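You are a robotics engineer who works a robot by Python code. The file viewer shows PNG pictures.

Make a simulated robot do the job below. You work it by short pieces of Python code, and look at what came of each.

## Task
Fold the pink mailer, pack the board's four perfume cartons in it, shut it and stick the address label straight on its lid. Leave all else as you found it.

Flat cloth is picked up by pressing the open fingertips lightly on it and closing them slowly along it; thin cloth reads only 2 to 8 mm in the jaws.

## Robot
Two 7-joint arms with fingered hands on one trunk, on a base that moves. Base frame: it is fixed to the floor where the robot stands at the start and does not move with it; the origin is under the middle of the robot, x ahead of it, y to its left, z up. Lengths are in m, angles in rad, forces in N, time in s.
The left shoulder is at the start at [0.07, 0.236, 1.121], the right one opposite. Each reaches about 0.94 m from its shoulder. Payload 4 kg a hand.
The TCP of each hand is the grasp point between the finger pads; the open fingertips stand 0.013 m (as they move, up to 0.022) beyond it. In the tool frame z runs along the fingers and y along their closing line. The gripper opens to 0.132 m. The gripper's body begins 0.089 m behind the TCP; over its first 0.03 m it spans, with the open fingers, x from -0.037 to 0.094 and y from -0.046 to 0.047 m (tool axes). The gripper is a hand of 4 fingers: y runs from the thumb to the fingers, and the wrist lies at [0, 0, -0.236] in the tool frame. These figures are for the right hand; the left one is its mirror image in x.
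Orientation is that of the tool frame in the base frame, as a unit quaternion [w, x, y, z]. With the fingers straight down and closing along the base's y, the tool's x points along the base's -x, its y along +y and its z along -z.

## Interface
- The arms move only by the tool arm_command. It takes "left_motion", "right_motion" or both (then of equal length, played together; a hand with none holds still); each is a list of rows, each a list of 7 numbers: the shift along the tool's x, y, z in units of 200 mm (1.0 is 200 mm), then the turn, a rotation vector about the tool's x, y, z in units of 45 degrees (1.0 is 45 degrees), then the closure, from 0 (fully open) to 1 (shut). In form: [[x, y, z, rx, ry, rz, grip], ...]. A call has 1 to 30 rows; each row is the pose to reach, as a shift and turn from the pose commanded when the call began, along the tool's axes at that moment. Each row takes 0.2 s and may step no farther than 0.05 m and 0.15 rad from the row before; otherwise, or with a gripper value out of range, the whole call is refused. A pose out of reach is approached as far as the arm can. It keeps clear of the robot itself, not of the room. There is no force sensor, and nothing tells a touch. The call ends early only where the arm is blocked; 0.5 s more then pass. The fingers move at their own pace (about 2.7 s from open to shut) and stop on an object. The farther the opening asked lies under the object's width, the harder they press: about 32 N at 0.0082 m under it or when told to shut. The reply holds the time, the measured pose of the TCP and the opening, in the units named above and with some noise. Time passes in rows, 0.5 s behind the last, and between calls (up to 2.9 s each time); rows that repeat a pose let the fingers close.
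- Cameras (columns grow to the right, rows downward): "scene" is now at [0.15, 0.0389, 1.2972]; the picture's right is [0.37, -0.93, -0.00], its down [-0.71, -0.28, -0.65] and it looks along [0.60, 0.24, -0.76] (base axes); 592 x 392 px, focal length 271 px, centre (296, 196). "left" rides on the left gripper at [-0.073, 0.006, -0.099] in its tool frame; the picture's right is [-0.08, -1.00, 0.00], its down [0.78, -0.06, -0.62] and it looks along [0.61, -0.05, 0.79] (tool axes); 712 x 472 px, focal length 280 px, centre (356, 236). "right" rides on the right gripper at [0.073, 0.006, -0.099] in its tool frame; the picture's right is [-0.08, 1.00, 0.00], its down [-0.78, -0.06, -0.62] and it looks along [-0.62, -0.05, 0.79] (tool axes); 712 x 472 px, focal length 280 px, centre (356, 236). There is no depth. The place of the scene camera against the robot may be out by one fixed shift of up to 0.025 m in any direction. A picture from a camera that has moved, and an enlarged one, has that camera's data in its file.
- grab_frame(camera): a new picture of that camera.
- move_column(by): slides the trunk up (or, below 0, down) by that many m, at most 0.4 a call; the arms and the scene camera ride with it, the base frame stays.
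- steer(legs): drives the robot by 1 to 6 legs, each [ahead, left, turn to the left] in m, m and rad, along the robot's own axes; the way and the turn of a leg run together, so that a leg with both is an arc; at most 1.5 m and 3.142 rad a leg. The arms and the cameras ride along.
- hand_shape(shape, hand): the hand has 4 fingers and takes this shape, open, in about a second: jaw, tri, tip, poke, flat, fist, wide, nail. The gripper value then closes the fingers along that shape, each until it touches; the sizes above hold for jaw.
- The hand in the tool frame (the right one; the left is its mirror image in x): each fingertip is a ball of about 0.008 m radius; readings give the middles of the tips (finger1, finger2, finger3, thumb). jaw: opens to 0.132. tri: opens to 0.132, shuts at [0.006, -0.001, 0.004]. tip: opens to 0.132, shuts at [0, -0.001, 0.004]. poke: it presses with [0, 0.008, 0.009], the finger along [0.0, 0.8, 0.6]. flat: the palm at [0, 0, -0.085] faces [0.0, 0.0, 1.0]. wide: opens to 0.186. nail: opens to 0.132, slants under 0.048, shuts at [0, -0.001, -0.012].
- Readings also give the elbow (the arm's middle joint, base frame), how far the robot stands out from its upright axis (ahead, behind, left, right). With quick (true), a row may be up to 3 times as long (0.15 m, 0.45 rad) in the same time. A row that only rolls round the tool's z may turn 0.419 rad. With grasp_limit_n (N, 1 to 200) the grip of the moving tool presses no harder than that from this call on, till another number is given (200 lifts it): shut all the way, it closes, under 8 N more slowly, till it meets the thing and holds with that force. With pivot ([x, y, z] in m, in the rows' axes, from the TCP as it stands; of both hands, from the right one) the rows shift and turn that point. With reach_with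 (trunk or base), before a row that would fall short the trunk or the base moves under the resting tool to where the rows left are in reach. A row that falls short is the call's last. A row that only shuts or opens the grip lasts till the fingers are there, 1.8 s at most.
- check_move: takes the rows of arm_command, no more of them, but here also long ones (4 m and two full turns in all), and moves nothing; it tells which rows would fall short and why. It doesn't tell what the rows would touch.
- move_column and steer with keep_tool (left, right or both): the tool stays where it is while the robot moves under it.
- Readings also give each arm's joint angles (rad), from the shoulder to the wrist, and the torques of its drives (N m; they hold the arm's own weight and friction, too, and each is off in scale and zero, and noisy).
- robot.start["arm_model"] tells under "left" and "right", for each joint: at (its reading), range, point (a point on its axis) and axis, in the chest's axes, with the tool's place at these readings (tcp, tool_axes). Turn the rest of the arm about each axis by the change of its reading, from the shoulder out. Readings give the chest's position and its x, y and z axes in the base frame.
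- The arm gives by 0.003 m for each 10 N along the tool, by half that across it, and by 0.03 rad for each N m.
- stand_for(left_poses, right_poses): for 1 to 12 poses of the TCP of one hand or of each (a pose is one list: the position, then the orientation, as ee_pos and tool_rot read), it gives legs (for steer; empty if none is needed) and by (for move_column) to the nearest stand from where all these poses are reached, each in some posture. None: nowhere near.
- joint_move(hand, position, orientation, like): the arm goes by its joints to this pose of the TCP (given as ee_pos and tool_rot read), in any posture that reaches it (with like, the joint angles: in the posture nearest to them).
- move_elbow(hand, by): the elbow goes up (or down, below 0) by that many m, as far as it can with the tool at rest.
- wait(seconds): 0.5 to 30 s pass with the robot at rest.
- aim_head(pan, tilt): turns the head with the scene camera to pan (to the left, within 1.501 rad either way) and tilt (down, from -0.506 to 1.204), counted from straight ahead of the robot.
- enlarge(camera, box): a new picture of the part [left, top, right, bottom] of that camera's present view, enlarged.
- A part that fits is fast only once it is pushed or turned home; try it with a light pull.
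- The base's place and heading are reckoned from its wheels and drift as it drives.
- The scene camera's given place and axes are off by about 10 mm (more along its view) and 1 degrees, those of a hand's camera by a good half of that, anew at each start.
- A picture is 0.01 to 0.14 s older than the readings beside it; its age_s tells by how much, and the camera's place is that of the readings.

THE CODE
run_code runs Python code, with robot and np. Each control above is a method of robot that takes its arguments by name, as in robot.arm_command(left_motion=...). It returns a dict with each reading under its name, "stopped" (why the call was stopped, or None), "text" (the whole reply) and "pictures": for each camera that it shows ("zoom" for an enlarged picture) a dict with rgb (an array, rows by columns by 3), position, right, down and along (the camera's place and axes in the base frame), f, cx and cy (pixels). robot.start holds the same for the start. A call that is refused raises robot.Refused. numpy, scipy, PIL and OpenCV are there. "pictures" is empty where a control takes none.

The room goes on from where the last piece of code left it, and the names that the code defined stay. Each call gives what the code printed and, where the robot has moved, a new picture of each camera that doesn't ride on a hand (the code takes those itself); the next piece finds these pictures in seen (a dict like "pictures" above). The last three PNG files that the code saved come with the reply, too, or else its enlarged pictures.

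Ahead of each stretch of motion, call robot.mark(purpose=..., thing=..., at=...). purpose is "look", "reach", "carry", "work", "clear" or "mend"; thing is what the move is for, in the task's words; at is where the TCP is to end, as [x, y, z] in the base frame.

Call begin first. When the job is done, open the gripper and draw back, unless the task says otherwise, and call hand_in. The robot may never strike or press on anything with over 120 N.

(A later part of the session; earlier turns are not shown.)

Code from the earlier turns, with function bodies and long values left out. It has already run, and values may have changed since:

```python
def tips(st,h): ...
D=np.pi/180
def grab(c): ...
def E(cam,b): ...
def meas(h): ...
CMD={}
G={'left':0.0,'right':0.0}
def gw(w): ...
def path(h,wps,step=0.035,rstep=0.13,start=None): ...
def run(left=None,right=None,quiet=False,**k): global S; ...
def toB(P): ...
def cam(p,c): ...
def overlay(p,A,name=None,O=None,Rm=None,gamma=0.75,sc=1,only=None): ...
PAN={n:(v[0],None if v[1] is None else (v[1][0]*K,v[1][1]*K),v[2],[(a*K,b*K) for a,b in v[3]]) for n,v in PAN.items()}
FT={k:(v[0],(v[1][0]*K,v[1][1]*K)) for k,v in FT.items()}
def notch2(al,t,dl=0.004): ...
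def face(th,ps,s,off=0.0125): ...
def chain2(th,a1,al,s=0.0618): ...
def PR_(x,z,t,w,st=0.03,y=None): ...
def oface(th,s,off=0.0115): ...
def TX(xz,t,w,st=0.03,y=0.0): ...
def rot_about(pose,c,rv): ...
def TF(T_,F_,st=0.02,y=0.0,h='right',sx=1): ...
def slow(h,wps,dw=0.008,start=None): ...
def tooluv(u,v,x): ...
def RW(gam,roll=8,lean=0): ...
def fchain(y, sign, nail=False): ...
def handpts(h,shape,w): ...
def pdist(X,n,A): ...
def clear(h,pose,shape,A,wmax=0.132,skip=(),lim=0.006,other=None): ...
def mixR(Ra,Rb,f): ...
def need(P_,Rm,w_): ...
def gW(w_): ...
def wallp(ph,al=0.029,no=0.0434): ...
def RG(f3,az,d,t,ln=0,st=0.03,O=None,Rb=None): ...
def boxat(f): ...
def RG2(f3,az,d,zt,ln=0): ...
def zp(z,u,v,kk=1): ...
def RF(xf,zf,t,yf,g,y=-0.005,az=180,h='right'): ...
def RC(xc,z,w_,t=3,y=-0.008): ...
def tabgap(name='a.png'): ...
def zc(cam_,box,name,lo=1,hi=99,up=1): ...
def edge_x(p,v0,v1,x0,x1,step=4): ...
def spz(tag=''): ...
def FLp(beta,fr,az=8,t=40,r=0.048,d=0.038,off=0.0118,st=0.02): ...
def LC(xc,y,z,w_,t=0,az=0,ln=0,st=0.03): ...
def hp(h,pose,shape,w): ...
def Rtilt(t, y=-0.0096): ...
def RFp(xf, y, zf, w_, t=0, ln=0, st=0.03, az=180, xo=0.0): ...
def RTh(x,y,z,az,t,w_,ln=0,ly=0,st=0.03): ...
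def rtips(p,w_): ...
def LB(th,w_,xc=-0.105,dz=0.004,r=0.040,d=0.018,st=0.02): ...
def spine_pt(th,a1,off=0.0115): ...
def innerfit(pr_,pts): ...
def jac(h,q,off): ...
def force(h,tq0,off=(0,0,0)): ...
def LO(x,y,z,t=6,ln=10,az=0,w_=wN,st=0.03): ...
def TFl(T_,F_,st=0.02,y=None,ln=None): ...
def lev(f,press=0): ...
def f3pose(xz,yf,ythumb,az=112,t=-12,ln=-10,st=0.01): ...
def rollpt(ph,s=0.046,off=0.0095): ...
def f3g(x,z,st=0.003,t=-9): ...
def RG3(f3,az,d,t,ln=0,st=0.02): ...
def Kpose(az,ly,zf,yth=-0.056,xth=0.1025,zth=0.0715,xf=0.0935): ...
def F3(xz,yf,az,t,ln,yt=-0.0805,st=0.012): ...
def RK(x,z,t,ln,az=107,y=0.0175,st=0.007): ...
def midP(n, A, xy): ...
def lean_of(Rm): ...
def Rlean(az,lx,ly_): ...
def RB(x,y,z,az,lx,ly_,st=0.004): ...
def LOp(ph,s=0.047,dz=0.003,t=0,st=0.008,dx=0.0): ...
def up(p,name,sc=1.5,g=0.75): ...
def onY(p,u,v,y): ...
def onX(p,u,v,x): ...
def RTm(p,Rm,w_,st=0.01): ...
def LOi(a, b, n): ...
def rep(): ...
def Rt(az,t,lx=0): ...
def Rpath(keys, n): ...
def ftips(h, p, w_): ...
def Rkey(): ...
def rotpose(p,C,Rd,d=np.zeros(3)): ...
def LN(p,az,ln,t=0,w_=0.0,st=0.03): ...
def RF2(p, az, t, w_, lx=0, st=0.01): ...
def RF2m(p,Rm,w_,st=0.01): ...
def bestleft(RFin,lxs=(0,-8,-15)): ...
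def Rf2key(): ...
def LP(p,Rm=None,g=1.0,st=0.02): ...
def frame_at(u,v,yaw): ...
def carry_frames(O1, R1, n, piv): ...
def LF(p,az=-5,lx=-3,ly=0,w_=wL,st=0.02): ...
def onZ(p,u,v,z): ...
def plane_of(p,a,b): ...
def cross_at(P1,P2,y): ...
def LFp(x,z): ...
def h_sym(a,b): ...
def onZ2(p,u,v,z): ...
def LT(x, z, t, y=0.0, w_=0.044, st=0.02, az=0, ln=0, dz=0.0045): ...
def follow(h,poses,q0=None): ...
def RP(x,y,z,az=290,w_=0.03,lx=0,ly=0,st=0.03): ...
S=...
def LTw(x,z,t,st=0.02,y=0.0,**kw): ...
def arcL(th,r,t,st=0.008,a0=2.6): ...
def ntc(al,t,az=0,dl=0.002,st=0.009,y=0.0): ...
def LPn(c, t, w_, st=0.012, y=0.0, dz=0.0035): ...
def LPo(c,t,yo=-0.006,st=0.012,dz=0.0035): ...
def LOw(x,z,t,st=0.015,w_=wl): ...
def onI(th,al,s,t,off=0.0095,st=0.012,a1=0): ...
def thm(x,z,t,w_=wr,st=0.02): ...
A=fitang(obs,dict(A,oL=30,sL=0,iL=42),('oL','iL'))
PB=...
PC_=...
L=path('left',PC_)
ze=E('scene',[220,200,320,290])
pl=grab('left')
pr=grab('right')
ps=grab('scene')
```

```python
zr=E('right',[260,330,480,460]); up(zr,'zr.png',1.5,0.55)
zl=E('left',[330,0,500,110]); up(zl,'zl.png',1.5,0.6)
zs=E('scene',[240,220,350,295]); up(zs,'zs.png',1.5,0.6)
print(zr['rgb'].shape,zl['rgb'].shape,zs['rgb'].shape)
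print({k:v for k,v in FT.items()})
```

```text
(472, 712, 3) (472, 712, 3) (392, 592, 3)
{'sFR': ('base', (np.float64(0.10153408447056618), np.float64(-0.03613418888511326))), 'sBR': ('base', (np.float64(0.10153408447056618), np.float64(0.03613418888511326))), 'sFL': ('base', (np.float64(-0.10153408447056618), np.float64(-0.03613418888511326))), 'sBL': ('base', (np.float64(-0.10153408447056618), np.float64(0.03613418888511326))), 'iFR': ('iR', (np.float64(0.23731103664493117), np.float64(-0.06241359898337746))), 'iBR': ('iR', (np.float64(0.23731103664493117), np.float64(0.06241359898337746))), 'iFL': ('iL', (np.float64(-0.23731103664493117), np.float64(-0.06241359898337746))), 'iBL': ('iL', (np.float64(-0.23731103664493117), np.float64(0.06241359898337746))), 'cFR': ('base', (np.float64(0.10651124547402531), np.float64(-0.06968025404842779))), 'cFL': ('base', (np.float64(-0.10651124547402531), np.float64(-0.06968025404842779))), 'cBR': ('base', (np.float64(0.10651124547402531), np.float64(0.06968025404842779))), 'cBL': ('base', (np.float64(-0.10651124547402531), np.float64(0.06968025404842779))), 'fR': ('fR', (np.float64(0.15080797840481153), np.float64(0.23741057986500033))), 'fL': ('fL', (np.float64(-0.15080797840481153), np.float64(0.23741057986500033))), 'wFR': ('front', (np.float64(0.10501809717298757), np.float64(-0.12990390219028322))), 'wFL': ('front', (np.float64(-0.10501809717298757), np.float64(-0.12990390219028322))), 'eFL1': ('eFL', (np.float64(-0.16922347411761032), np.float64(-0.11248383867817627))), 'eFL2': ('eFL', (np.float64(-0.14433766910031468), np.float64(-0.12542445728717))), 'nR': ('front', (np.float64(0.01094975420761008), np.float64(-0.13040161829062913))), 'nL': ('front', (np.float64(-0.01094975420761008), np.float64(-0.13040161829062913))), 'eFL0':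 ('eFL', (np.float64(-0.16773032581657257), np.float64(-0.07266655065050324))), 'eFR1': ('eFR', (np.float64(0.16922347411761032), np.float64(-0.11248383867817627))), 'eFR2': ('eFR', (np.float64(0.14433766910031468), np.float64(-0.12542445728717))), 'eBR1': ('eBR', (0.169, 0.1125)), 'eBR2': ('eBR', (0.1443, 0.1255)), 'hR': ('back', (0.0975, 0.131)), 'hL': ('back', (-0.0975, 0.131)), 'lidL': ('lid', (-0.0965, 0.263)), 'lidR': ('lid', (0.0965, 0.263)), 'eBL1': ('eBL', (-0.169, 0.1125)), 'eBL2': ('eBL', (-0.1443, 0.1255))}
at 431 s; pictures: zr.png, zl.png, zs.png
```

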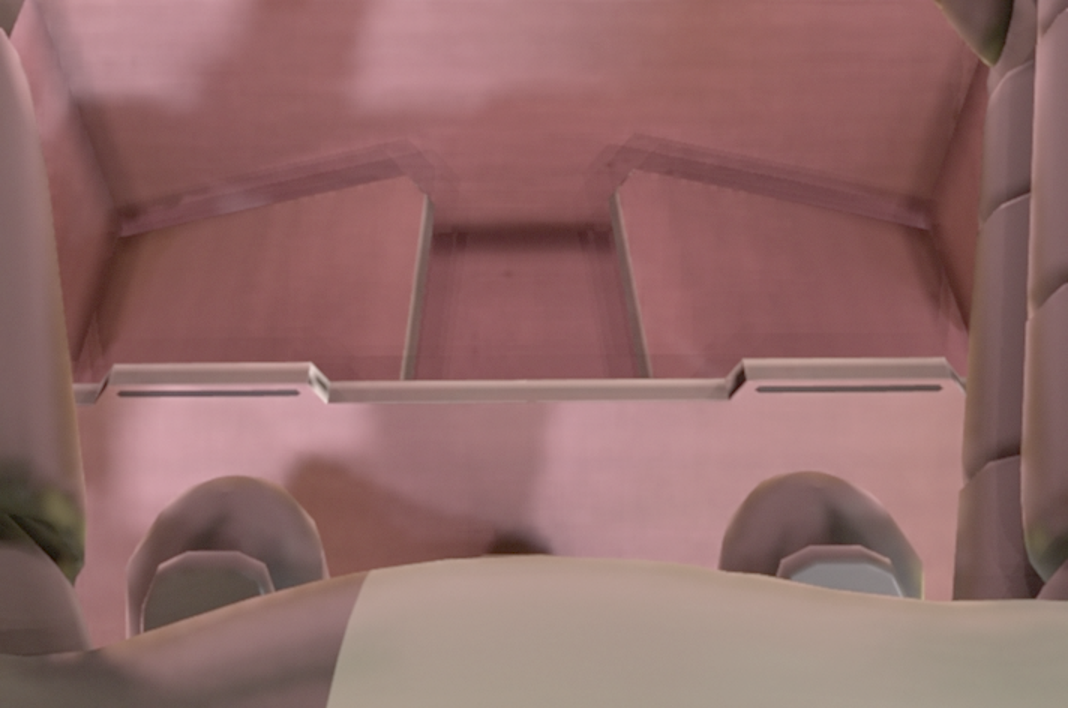

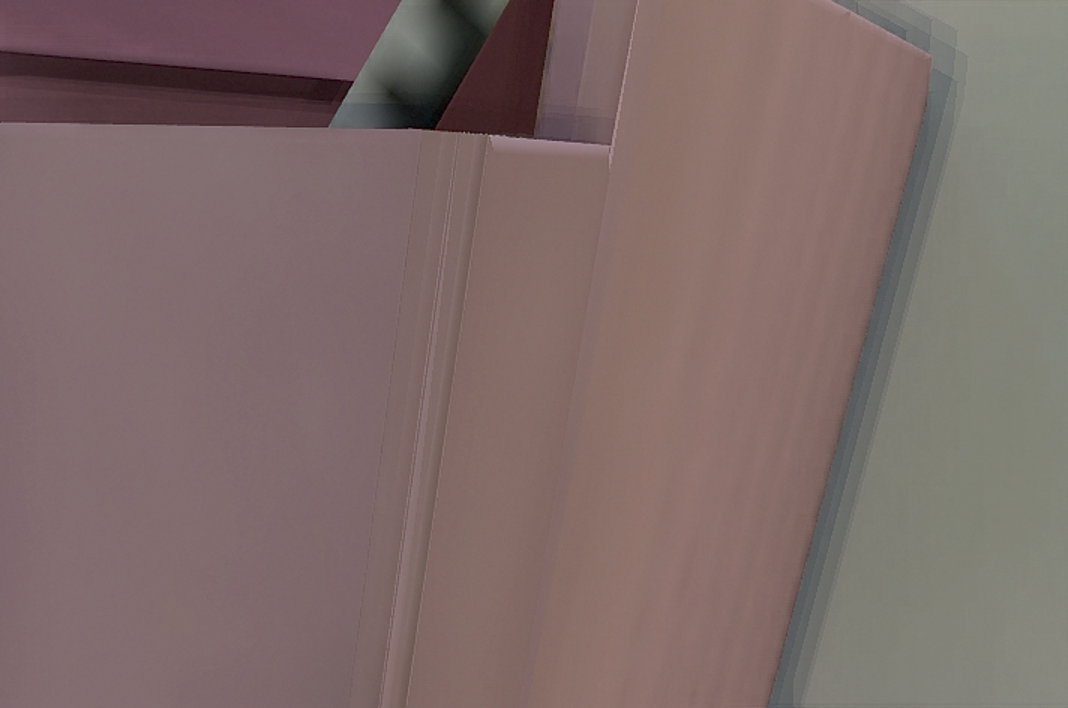

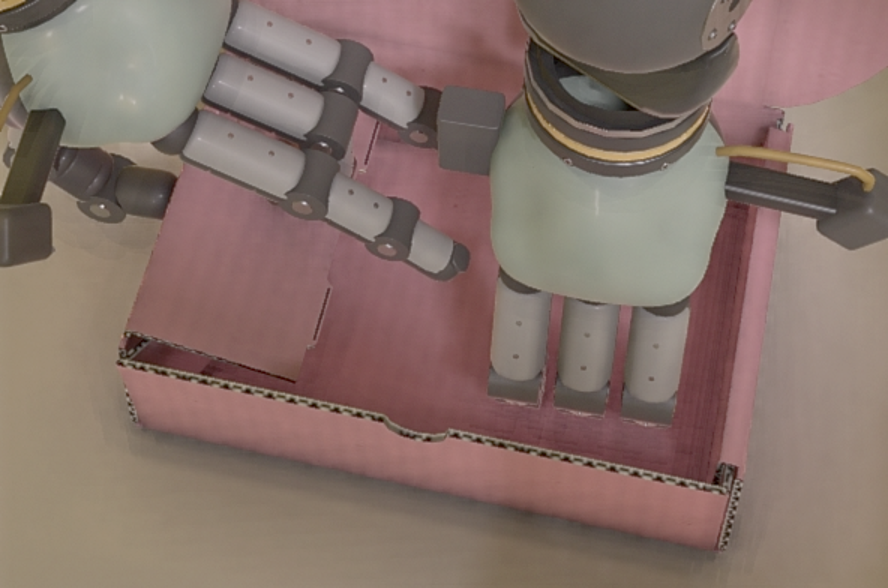

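```python
cz=cam(zr,'r')
for nm,(u,v) in dict(bfree=(405,176),bfree2=(428,197),bh=(120,237),ffree=(638,170),ffree2=(615,195),fh=(930,230),wall=(520,250)).items():
    print(nm,[np.round(onZ(cz,u/1.5,v/1.5,z),4).tolist() for z in (0.0,0.004,0.008)])
cl=cam(pl,'l'); 
print('inner corner front', [np.round(onY(cl,387/2,36/2,y),4).tolist() for y in (-0.0624,)])
czl=cam(zl,'l')
for nm,(u,v) in dict(a2=(490,138),a1=(610,150),a2b=(420,130)).items(): print(nm,np.round(onY(czl,u/1.5,v/1.5,-0.0624),4))
for nm,(u,v) in dict(e1=(385,128),e2=(455,0)).items(): print(nm,np.round(onZ(czl,u/1.5,v/1.5,0.060),4))
print({n:(v[0],np.round(v[1],4).tolist(),np.round(v[3],4).tolist()) for n,v in PAN.items() if n in ('eFL','oL','sL','iL')})
```

```text
bfree [[-0.0914, 0.0209, 0.0], [-0.084, 0.0203, 0.004], [-0.0766, 0.0198, 0.008]]
bfree2 [[-0.0981, 0.0174, 0.0], [-0.0905, 0.0169, 0.004], [-0.0829, 0.0165, 0.008]]
bh [[-0.1115, 0.0713, 0.0], [-0.1035, 0.0691, 0.004], [-0.0954, 0.0668, 0.008]]
ffree [[-0.0897, -0.0171, 0.0], [-0.0823, -0.0163, 0.004], [-0.075, -0.0155, 0.008]]
ffree2 [[-0.0976, -0.0137, 0.0], [-0.09, -0.0131, 0.004], [-0.0824, -0.0124, 0.008]]
fh [[-0.1094, -0.0678, -0.0], [-0.1014, -0.0653, 0.004], [-0.0934, -0.0628, 0.008]]
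wall [[-0.1163, 0.002, -0.0], [-0.1081, 0.0021, 0.004], [-0.0998, 0.0022, 0.008]]
inner corner front [[-0.0399, -0.0624, 0.0442]]
a2 [-0.0182 -0.0624 -0.2822]
a1 [-0.0386 -0.0624 -0.2917]
a2b [-0.003  -0.0624 -0.2886]
e1 [-0.0994 -0.0665  0.06  ]
e2 [-0.1008 -0.0692  0.06  ]
{'eFL': ('front', [-0.1048, 0.0], [[-0.1048, -0.0712], [-0.1661, -0.0712], [-0.169, -0.0741], [-0.169, -0.1127], [-0.1443, -0.1255], [-0.1048, -0.129]]), 'oL': ('base', [-0.1077, 0.0], [[-0.1077, -0.0697], [-0.17, -0.0697], [-0.17, 0.0697], [-0.1077, 0.0697]]), 'sL': ('oL', [-0.17, 0.0], [[-0.17, -0.0657], [-0.1759, -0.0657], [-0.1759, 0.0657], [-0.17, 0.0657]]), 'iL': ('sL', [-0.1759, 0.0], [[-0.1759, -0.0657], [-0.2377, -0.0628], [-0.2377, -0.0494], [-0.2402, -0.0474], [-0.2402, -0.0257], [-0.2377, -0.0237], [-0.2377, 0.0237], [-0.2402, 0.0257], [-0.2402, 0.0474], [-0.2377, 0.0494], [-0.2377, 0.0628], [-0.1759, 0.0657]])}
at 431 s; pictures: none, as the robot has not moved
```

```python
wps=[thm(0.119,0.035,22,0.034,0.006),thm(0.135,0.036,22,0.034,0.005),thm(0.131,0.040,48,0.034,0.01),thm(0.1175,0.040,44,0.034,0.005)]
ps_=path('left',wps,rstep=0.09)
print(len(ps_)); print(follow('left',ps_))
```

```text
15
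[ 0.99  1.04 -1.51  1.73 -0.9  -0.06  0.69] err 0.0000 0.000 elb [0.328 0.395 1.193] wrist [0.536 0.209 1.006]
[ 1.    1.05 -1.52  1.74 -0.91 -0.05  0.7 ] err 0.0000 0.000 elb [0.328 0.396 1.196] wrist [0.536 0.21  1.01 ]
[ 1.    1.06 -1.52  1.74 -0.91 -0.05  0.69] err 0.0000 0.000 elb [0.326 0.398 1.197] wrist [0.535 0.214 1.01 ]
[ 0.99  1.07 -1.51  1.74 -0.91 -0.04  0.69] err 0.0000 0.000 elb [0.324 0.399 1.198] wrist [0.535 0.217 1.01 ]
[ 0.99  1.07 -1.51  1.73 -0.91 -0.04  0.68] err 0.0000 0.000 elb [0.322 0.401 1.199] wrist [0.534 0.221 1.011]
[ 0.99  1.08 -1.51  1.73 -0.91 -0.03  0.67] err 0.0000 0.000 elb [0.32  0.402 1.2  ] wrist [0.534 0.225 1.011]
[ 0.93  1.11 -1.45  1.72 -0.87  0.04  0.62] err 0.0000 0.000 elb [0.308 0.408 1.197] wrist [0.531 0.241 1.006]
[ 0.87  1.13 -1.4   1.7  -0.84  0.12  0.58] err 0.0000 0.000 elb [0.297 0.412 1.194] wrist [0.529 0.257 1.001]
[ 0.82  1.15 -1.35  1.67 -0.8   0.2   0.53] err 0.0000 0.000 elb [0.289 0.414 1.191] wrist [0.527 0.271 0.994]
[ 0.76  1.15 -1.3   1.64 -0.77  0.28  0.5 ] err 0.0000 0.000 elb [0.282 0.416 1.187] wrist [0.525 0.285 0.986]
[ 0.72  1.16 -1.27  1.6  -0.75  0.37  0.46] err 0.0000 0.000 elb [0.276 0.417 1.183] wrist [0.524 0.298 0.977]
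[ 0.68  1.16 -1.24  1.56 -0.72  0.46  0.43] err 0.0000 0.000 elb [0.272 0.417 1.179] wrist [0.522 0.31  0.967]
[ 0.69  1.15 -1.25  1.58 -0.73  0.42  0.45] err 0.0000 0.000 elb [0.274 0.416 1.179] wrist [0.523 0.302 0.971]
[ 0.7   1.15 -1.25  1.6  -0.73  0.38  0.47] err 0.0000 0.000 elb [0.276 0.415 1.179] wrist [0.524 0.293 0.974]
[ 0.71  1.14 -1.26  1.62 -0.74  0.35  0.48] err 0.0000 0.000 elb [0.279 0.414 1.179] wrist [0.525 0.285 0.977]
[ 0.715   1.1406 -1.2626  1.619  -0.7407  0.3459  0.4833]
at 431 s; pictures: none, as the robot has not moved
```

```python
robot.mark(purpose='mend',thing='pink mailer left ears',at=list(map(float,wps[2][0])))
run(left=path('left',wps[:2],rstep=0.09),quiet=True); rep()
zr=E('right',[260,330,480,460]); up(zr,'zr.png',1.5,0.55)
pl=grab('left'); up(pl,'l.png',1.5)
```

```text
L [[-0.0137, -0.0204, 0.0862], [-0.0716, 0.0031, 0.0673], [-0.0131, 0.0263, 0.0863], [-0.1243, 0.0029, 0.0469]]
R [[0.0722, -0.0117, 0.0085], [0.0491, -0.013, 0.0091], [0.0265, -0.0142, 0.0096], [0.0481, 0.018, 0.0116]]
FR (array([ -3.8,   8.5, -28.7]), array([-0.5, -2.2, -0.9,  0.8, -0.2, -0.6,  0. ])) FL (array([ -4.6,   0.3, -16.5]), array([-2.2,  2. ,  0.1, -1. ,  0.5,  0.5, -0. ]))
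at 433 s; pictures: scene, zr.png, l.png
```

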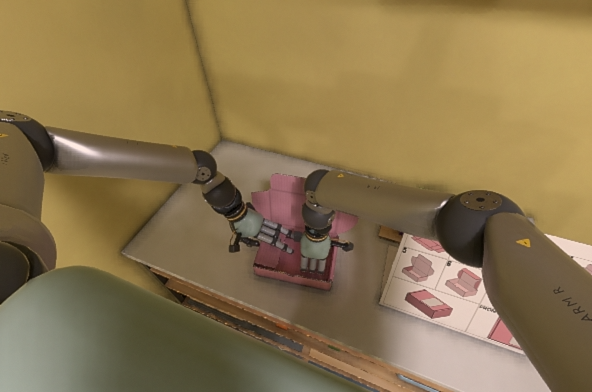

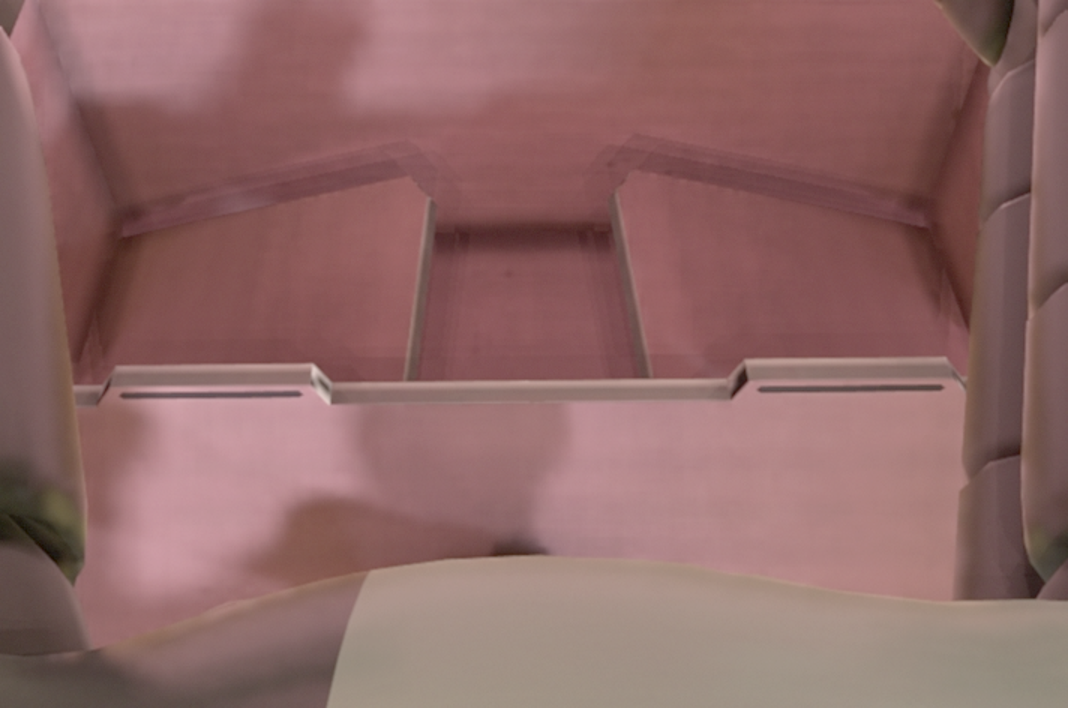

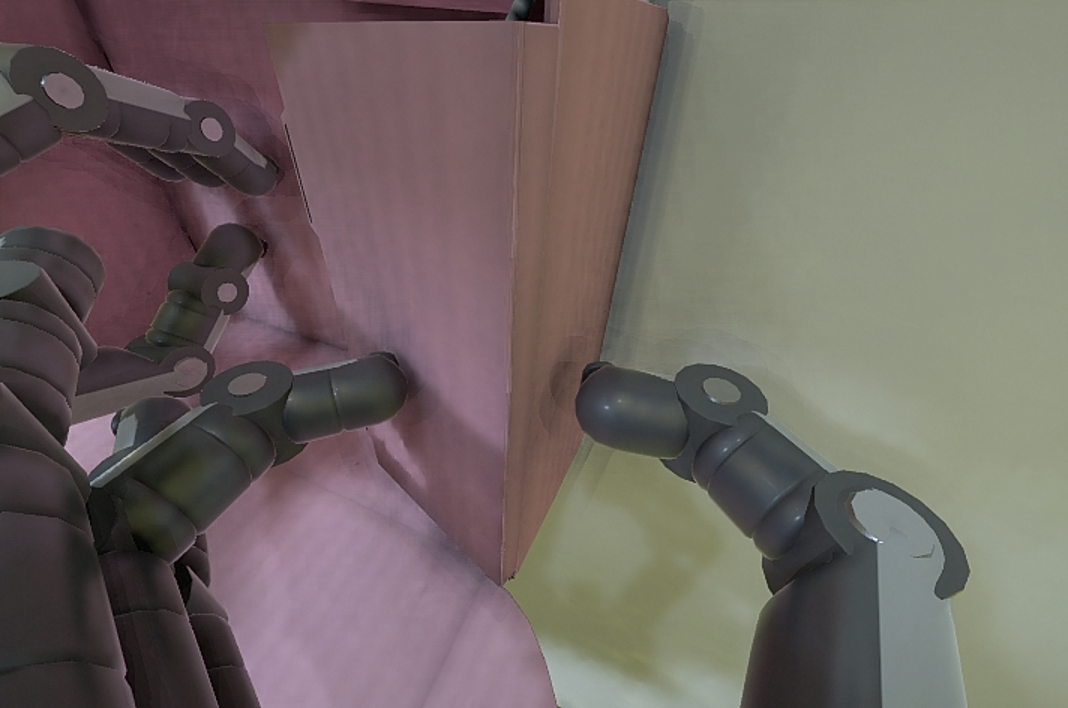

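```python
run(left=path('left',[thm(0.122,0.041,34,0.034,0.008),thm(0.119,0.042,47,0.034,0.008)],rstep=0.09),quiet=True); rep()
zr=E('right',[260,330,480,460]); up(zr,'zr.png',1.5,0.55)
pl=grab('left'); up(pl,'l.png',1.5)
```

```text
L [[-0.0342, -0.0228, 0.122], [-0.0849, -0.001, 0.0808], [-0.0327, 0.0227, 0.1229], [-0.1214, -0.0007, 0.0436]]
R [[0.0723, -0.0114, 0.0086], [0.0491, -0.0127, 0.0091], [0.0266, -0.0138, 0.0095], [0.0482, 0.0184, 0.0116]]
FR (array([ -6.5,   9.7, -30.2]), array([-0.6, -3.2, -0.7, -0. , -0.2, -0.4,  0.2])) FL (array([ 1.4, -3. ,  6.4]), array([-4.6,  1.4,  0.2, -0.5,  1. ,  0.3,  0.2]))
at 437 s; pictures: scene, zr.png, l.png
```

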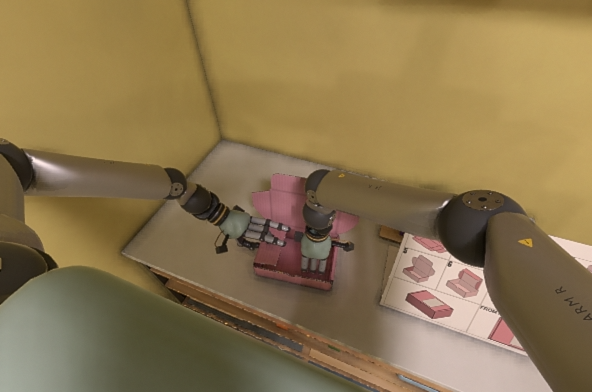

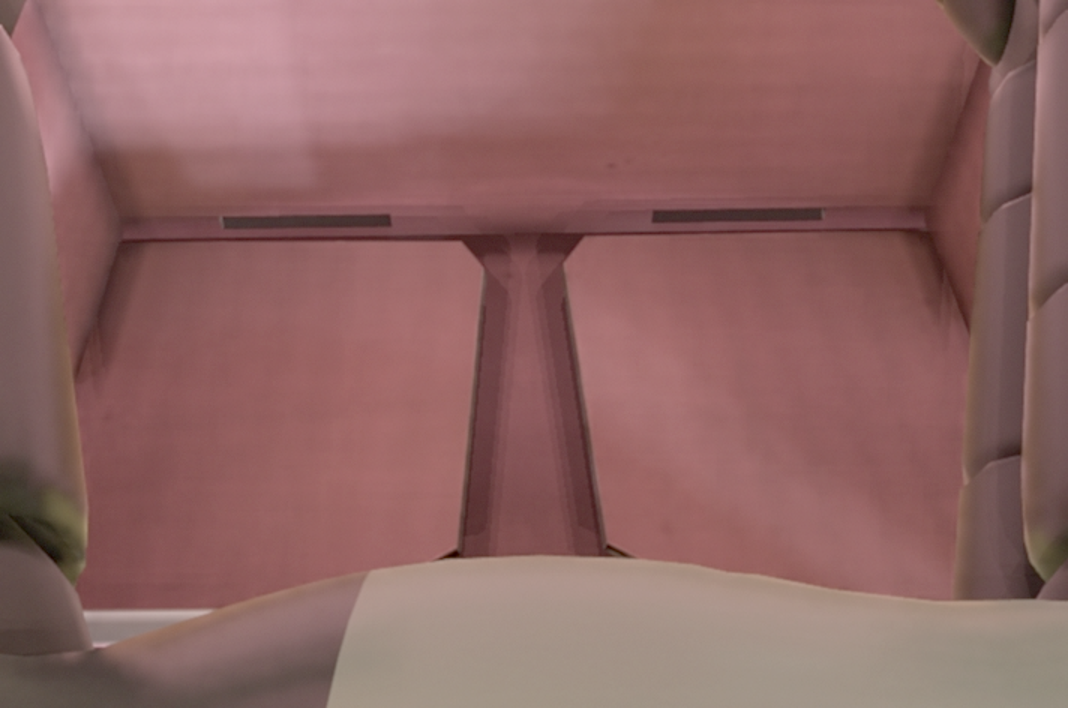

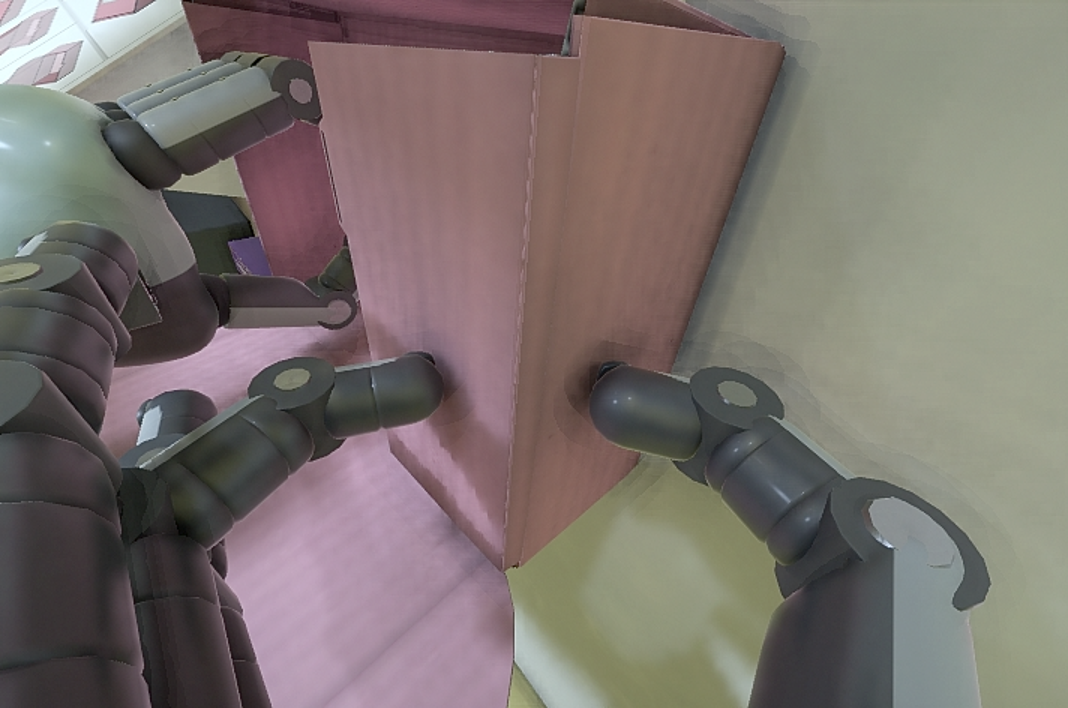

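```python
w1=[thm(0.1135,0.041,46,0.034,0.003),thm(0.1135,0.040,45,0.034,0.003),thm(0.1145,0.032,32,0.034,0.004)]
robot.mark(purpose='work',thing='pink mailer left inner wall',at=list(map(float,w1[-1][0])))
run(left=path('left',w1,rstep=0.06),quiet=True); rep()
zr=E('right',[260,330,480,460]); up(zr,'zr.png',1.5,0.55)
pl=grab('left'); up(pl,'l.png',1.5)
```

```text
L [[-0.0151, -0.023, 0.0954], [-0.0751, -0.0001, 0.0703], [-0.0144, 0.0237, 0.0961], [-0.12, 0.0001, 0.0446]]
R [[0.0724, -0.0116, 0.0086], [0.0493, -0.0129, 0.0091], [0.0267, -0.014, 0.0095], [0.0483, 0.0182, 0.0116]]
FR (array([ -6.3,   7.4, -28.2]), array([ 0.1, -2.4, -1.5,  1. ,  0. , -0.4,  0.2])) FL (array([ 16.9,   2.8, -17.6]), array([-3.1,  2.1, -0.4, -1. ,  0.9,  0.5, -0.1]))
at 439 s; pictures: scene, zr.png, l.png
```

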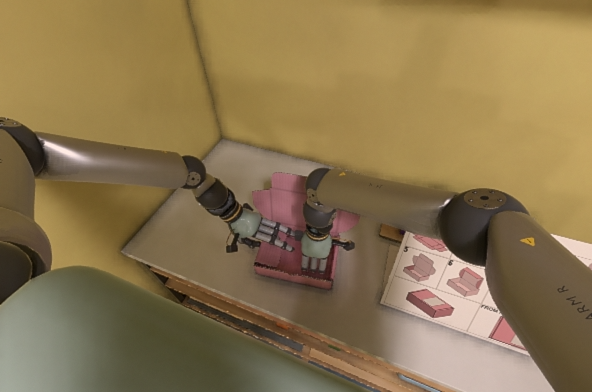

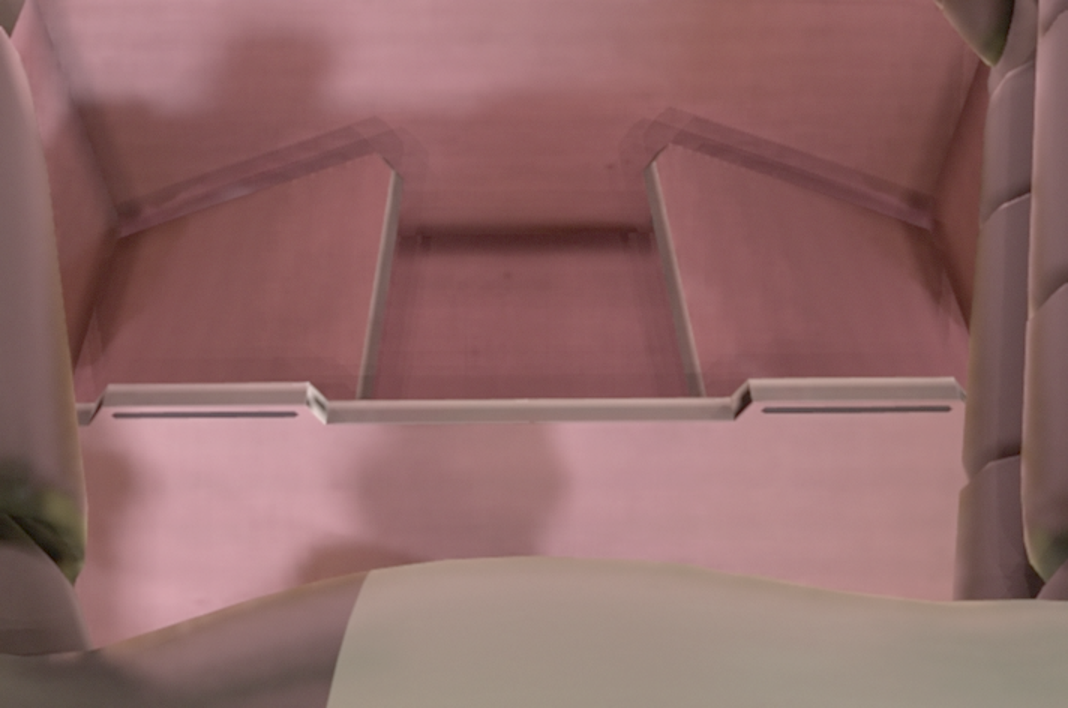

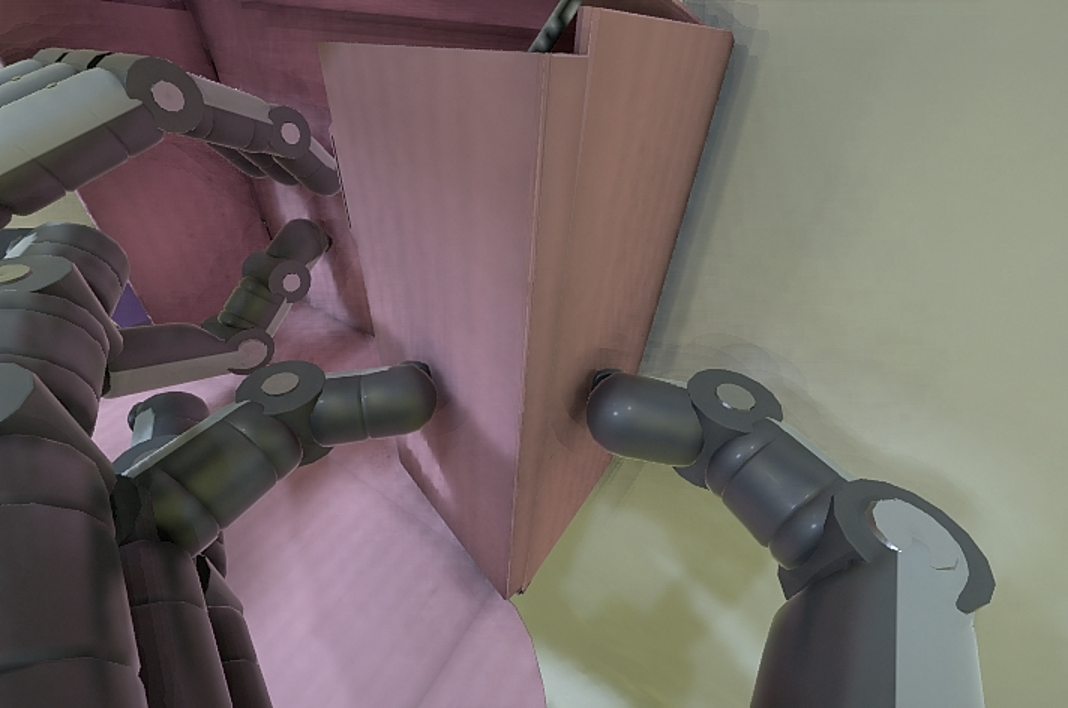

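```python
w0=[thm(0.1190,0.040,42,0.034,0.005),thm(0.1205,0.040,37,0.044,0.005)]
robot.mark(purpose='mend',thing='pink mailer left ears',at=list(map(float,w0[-1][0])))
run(left=path('left',w0,rstep=0.07),quiet=True); rep(); print(S['left_gripper opening'] if 'left_gripper opening' in S else [k for k in S if 'left' in k])
zr=E('right',[260,330,480,460]); up(zr,'zr.png',1.0,0.55)
pl=grab('left'); up(pl,'l.png',1.5)
```

```text
L [[-0.0161, -0.0224, 0.1112], [-0.0735, -0.0001, 0.0772], [-0.016, 0.024, 0.1144], [-0.1212, 0.0002, 0.0454]]
R [[0.0723, -0.0113, 0.0086], [0.0492, -0.0126, 0.0091], [0.0266, -0.0138, 0.0095], [0.0482, 0.0184, 0.0116]]
FR (array([ -5.5,   9.9, -30. ]), array([-0.4, -3. , -1.1,  0.5, -0.1, -0.5,  0.2])) FL (array([ 4. , -1.1,  2.8]), array([-4. ,  1.7,  0.3, -0.9,  0.8,  0.5,  0.1]))
['left_ee_pos', 'left_tool_rot', 'left_grip_width', 'left_shape', 'left_fingertips', 'left_joint angles', 'left_joint torques', 'left_elbow', "left joints allow a turn about the tool's z of", 'trunk travel left (down, up)']
at 441 s; pictures: scene, zr.png, l.png
```

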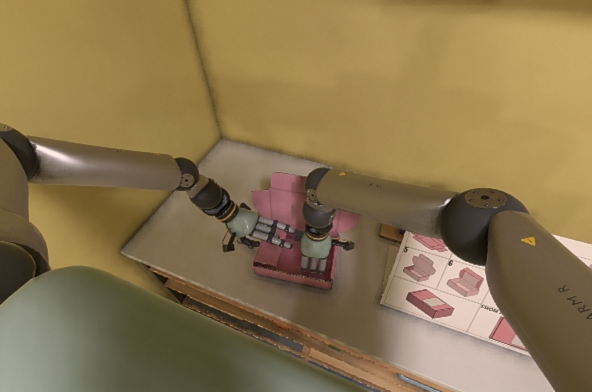

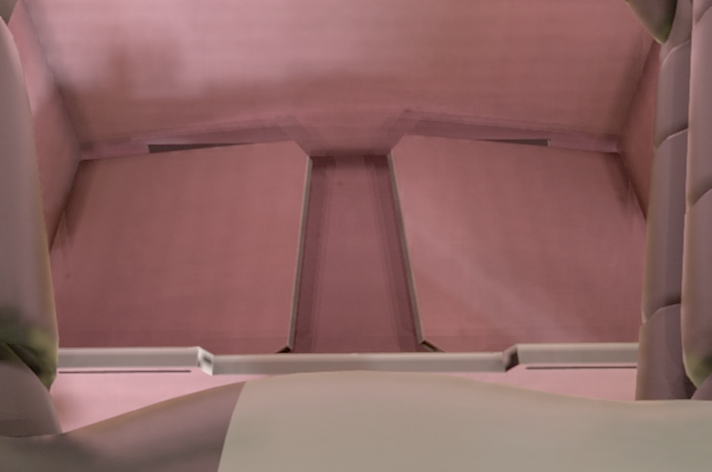

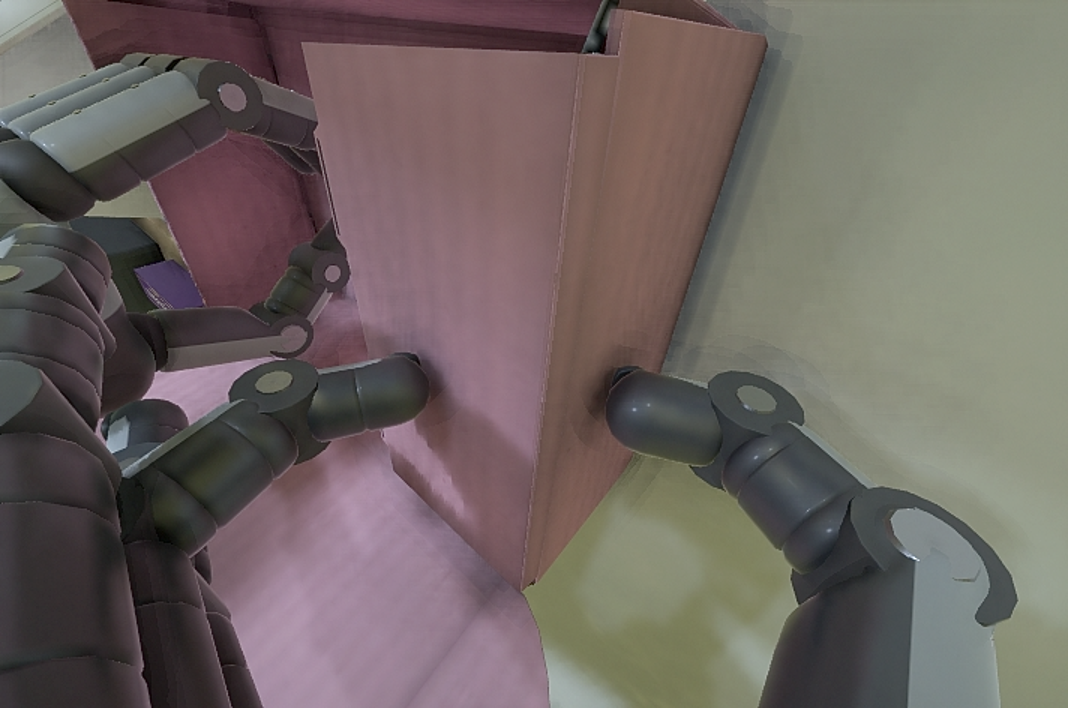

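```python
print(S['left_grip_width'])
def cen(xc,zc,t,w,st=0.004):
    hh=w/2+0.0105; return thm(xc+hh*np.cos(t*D),zc-hh*np.sin(t*D),t,w,st)
w1=[cen(0.0962,0.058,36.5,0.044),cen(0.0962,0.047,32,0.044)]
robot.mark(purpose='work',thing='pink mailer left inner wall',at=list(map(float,w1[-1][0])))
run(left=path('left',w1,rstep=0.06),quiet=True); rep(); print(S['left_grip_width'])
zr=E('right',[260,330,480,460]); up(zr,'zr.png',1.0,0.55)
pl=grab('left'); up(pl,'l.png',1.5)
```

```text
0.0417
L [[-0.0144, -0.0224, 0.0937], [-0.0716, 0.0002, 0.0647], [-0.0142, 0.024, 0.0968], [-0.1221, 0.0016, 0.0412]]
R [[0.0723, -0.0113, 0.0086], [0.0492, -0.0126, 0.0091], [0.0266, -0.0138, 0.0095], [0.0482, 0.0184, 0.0116]]
FR (array([ -5.7,   9.3, -28.2]), array([-0.5, -3.4, -0.9,  0. , -0.2, -0.5,  0.2])) FL (array([ 5.6, -1.6, -2.3]), array([-2.6,  1.6, -0.1, -0.7,  0.6,  0.4,  0.1]))
0.0429
at 442 s; pictures: scene, zr.png, l.png
```

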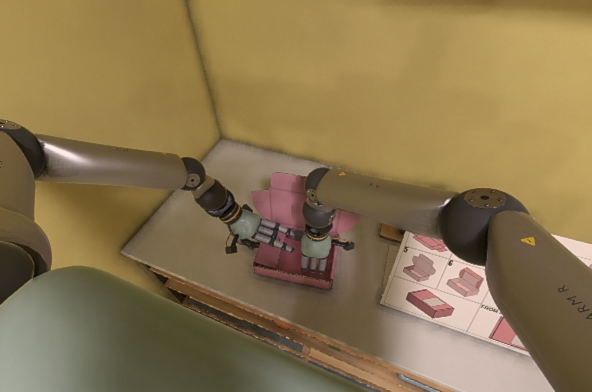

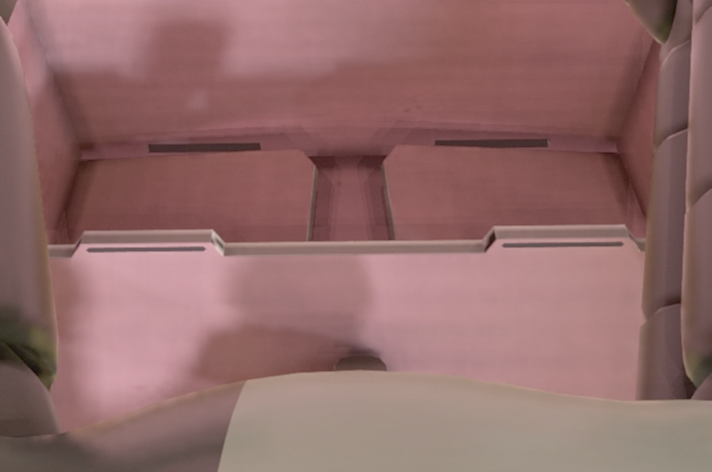

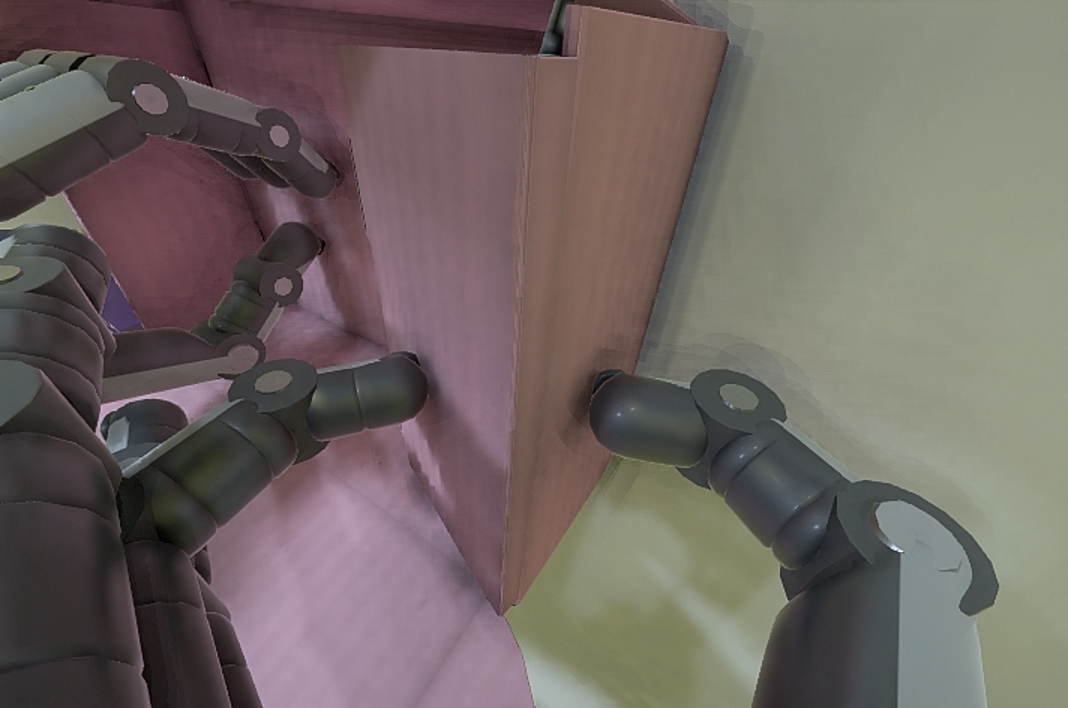

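```python
w1=[cen(0.0990,0.036,29,0.044,0.003)]
run(left=path('left',w1,rstep=0.06),quiet=True); rep(); print(S['left_grip_width'])
zr=E('right',[260,330,480,460]); up(zr,'zr.png',1.0,0.55)
pl=grab('left'); up(pl,'l.png',1.5)
```

```text
L [[-0.0103, -0.0233, 0.0803], [-0.0694, -0.0002, 0.056], [-0.0098, 0.0231, 0.0835], [-0.1209, 0.0002, 0.0295]]
R [[0.0723, -0.0113, 0.0086], [0.0492, -0.0126, 0.0091], [0.0266, -0.0138, 0.0095], [0.0482, 0.0184, 0.0116]]
FR (array([ -4.5,   8.1, -27.4]), array([-0.5, -3. , -1.1,  0.8, -0.2, -0.6,  0.1])) FL (array([-0.3, -1. , -2.1]), array([-2.6,  1.7,  0.1, -0.9,  0.6,  0.4,  0. ]))
0.0436
at 444 s; pictures: scene, zr.png, l.png
```

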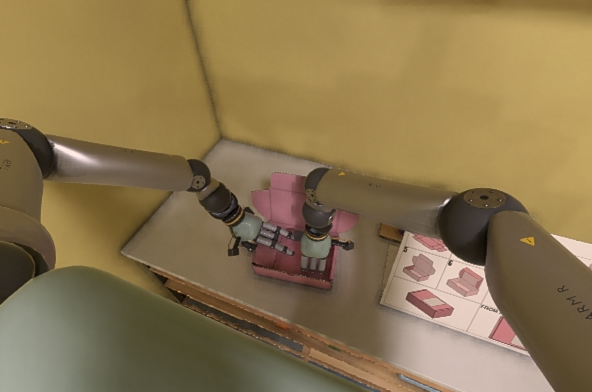

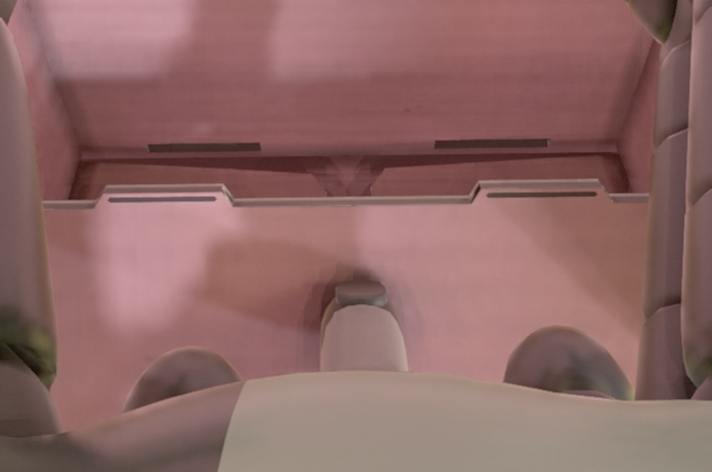

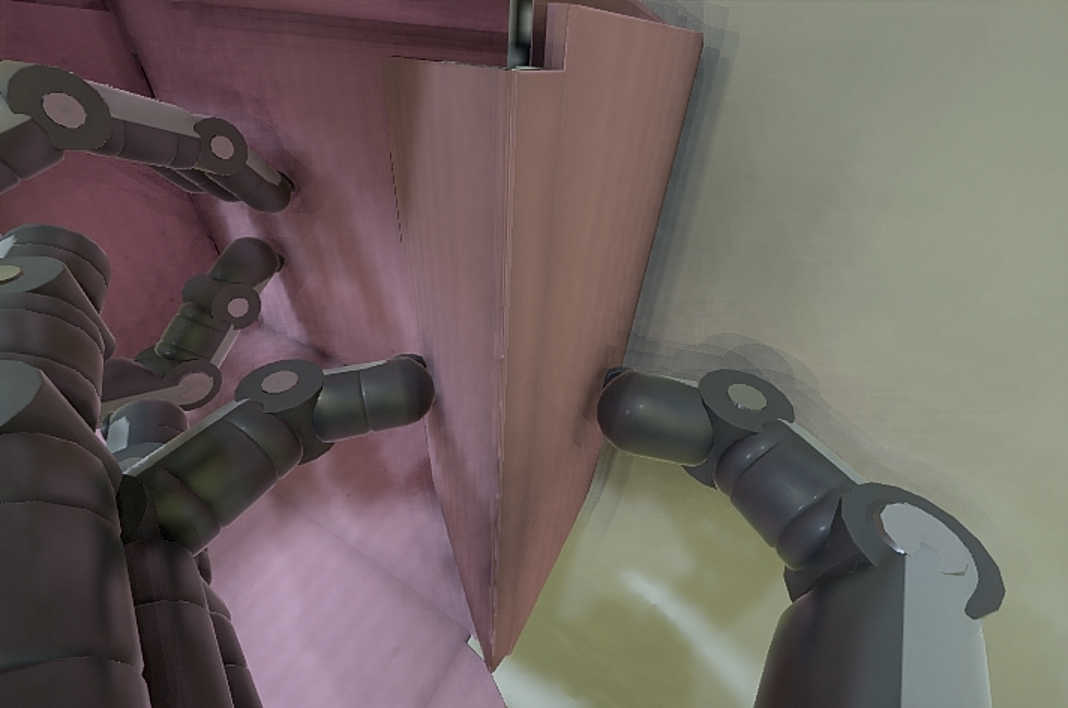

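```python
def tt(h):
    P,Rm=meas(S,h) if meas.__code__.co_argcount==2 else meas(h)
    return ((tips(S,h)-P)@Rm).round(4)
print(tt('left')); P,Rm=CMD['left']; print('cmd frame',((tips(S,'left')-P)@Rm).round(4)); print(toB(P),toB(np.array(S['left_ee_pos'])))
```

```text
[[-0.023   0.0954 -0.0058]
 [-0.0001  0.0319 -0.0131]
 [ 0.0234  0.0973 -0.0084]
 [ 0.0001 -0.026  -0.0148]]
cmd frame [[-0.0233  0.0973 -0.0049]
 [-0.0002  0.0339 -0.0123]
 [ 0.0231  0.0994 -0.0075]
 [ 0.0002 -0.024  -0.014 ]]
[-0.0931  0.      0.0288] [-0.091  -0.      0.0291]
at 444 s; pictures: none, as the robot has not moved
```

```python
w1=[cen(0.1000,0.031,26,0.044,0.003),cen(0.1025,0.028,25,0.038,0.003)]
pp=path('left',w1,rstep=0.06); pp+=[pp[-1]]
run(left=pp,quiet=True,grasp_limit_n=22); rep(); print(S['left_grip_width'],tt('left')[[1,3]].tolist())
zr=E('right',[260,330,480,460]); up(zr,'zr.png',1.0,0.55)
pl=grab('left'); up(pl,'l.png',1.5)
```

```text
L [[-0.0106, -0.0236, 0.069], [-0.0777, -0.0008, 0.0386], [-0.0101, 0.0227, 0.0722], [-0.1292, -0.0011, 0.0163]]
R [[0.0723, -0.0113, 0.0086], [0.0491, -0.0126, 0.0091], [0.0265, -0.0137, 0.0095], [0.0482, 0.0185, 0.0116]]
FR (array([ -5.4,   8.9, -29.6]), array([-0.1, -2.3, -1.3,  1.3, -0.1, -0.6,  0.1])) FL (array([-1.4, -0.7, -0.5]), array([-2.2,  1.9,  0. , -0.9,  0.5,  0.5,  0.1]))
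0.0373 [[-0.0, 0.0277, -0.011], [-0.0004, -0.0284, -0.0123]]
at 445 s; pictures: scene, zr.png, l.png
```

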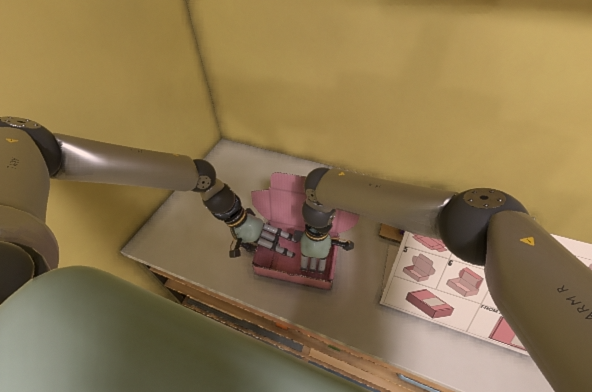

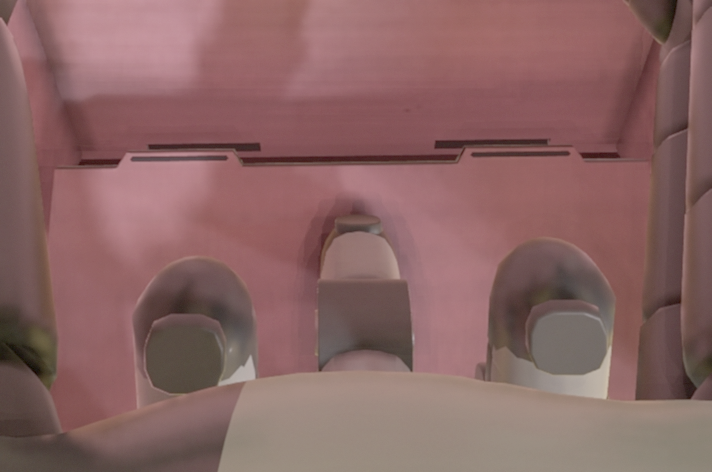

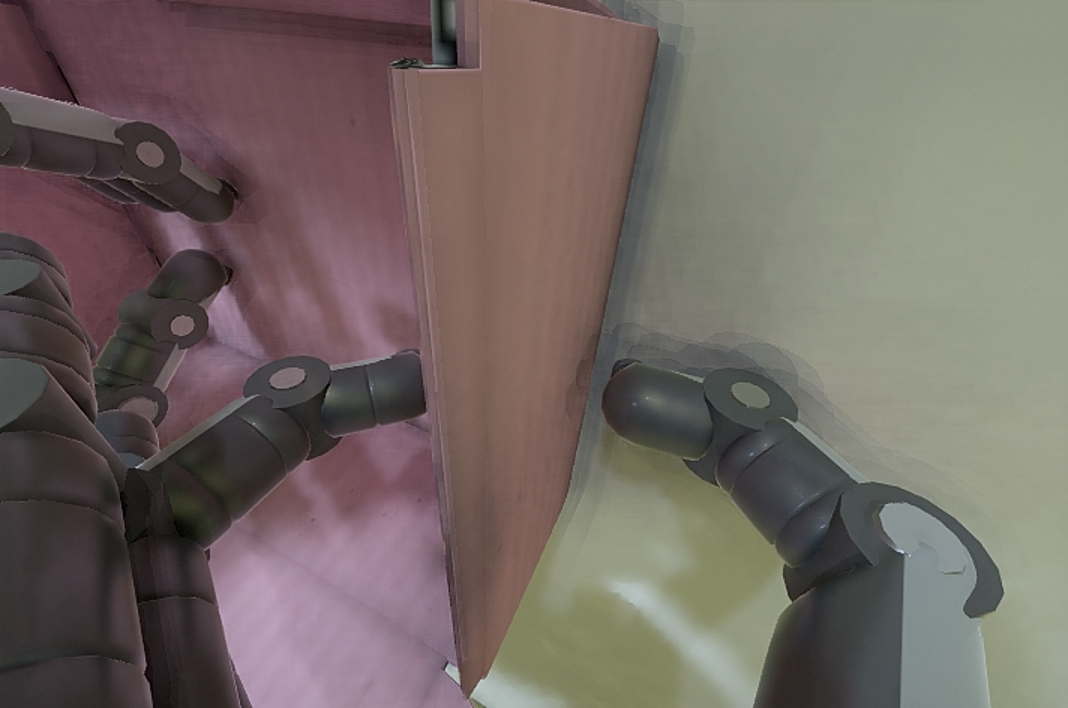

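```python
w1=[cen(0.1020,0.0305,22,0.030,0.003),cen(0.1030,0.0315,21,0.023,0.003)]
pp=path('left',w1,rstep=0.06); pp=[pp[0],pp[0]]+pp[1:]+[pp[-1]]
run(left=pp,quiet=True); rep(); print(S['left_grip_width'],tt('left')[[1,3]].tolist())
zr=E('right',[260,330,480,460]); up(zr,'zr.png',1.0,0.55)
pl=grab('left'); up(pl,'l.png',1.5)
```

```text
L [[-0.0202, -0.023, 0.0477], [-0.0866, 0.0004, 0.0372], [-0.0186, 0.0229, 0.0523], [-0.1209, -0.0002, 0.0274]]
R [[0.0723, -0.0113, 0.0086], [0.0491, -0.0126, 0.0091], [0.0265, -0.0137, 0.0095], [0.0482, 0.0185, 0.0116]]
FR (array([ -5.5,   9.5, -31.4]), array([-0.1, -3.2, -1.3,  0.3, -0.2, -0.5,  0.1])) FL (array([-0.6,  0.9,  1.8]), array([-1.8,  1.9,  0.2, -0.7,  0.4,  0.4, -0. ]))
0.0203 [[0.0004, 0.0176, -0.0111], [-0.0002, -0.0179, -0.014]]
at 447 s; pictures: scene, zr.png, l.png
```

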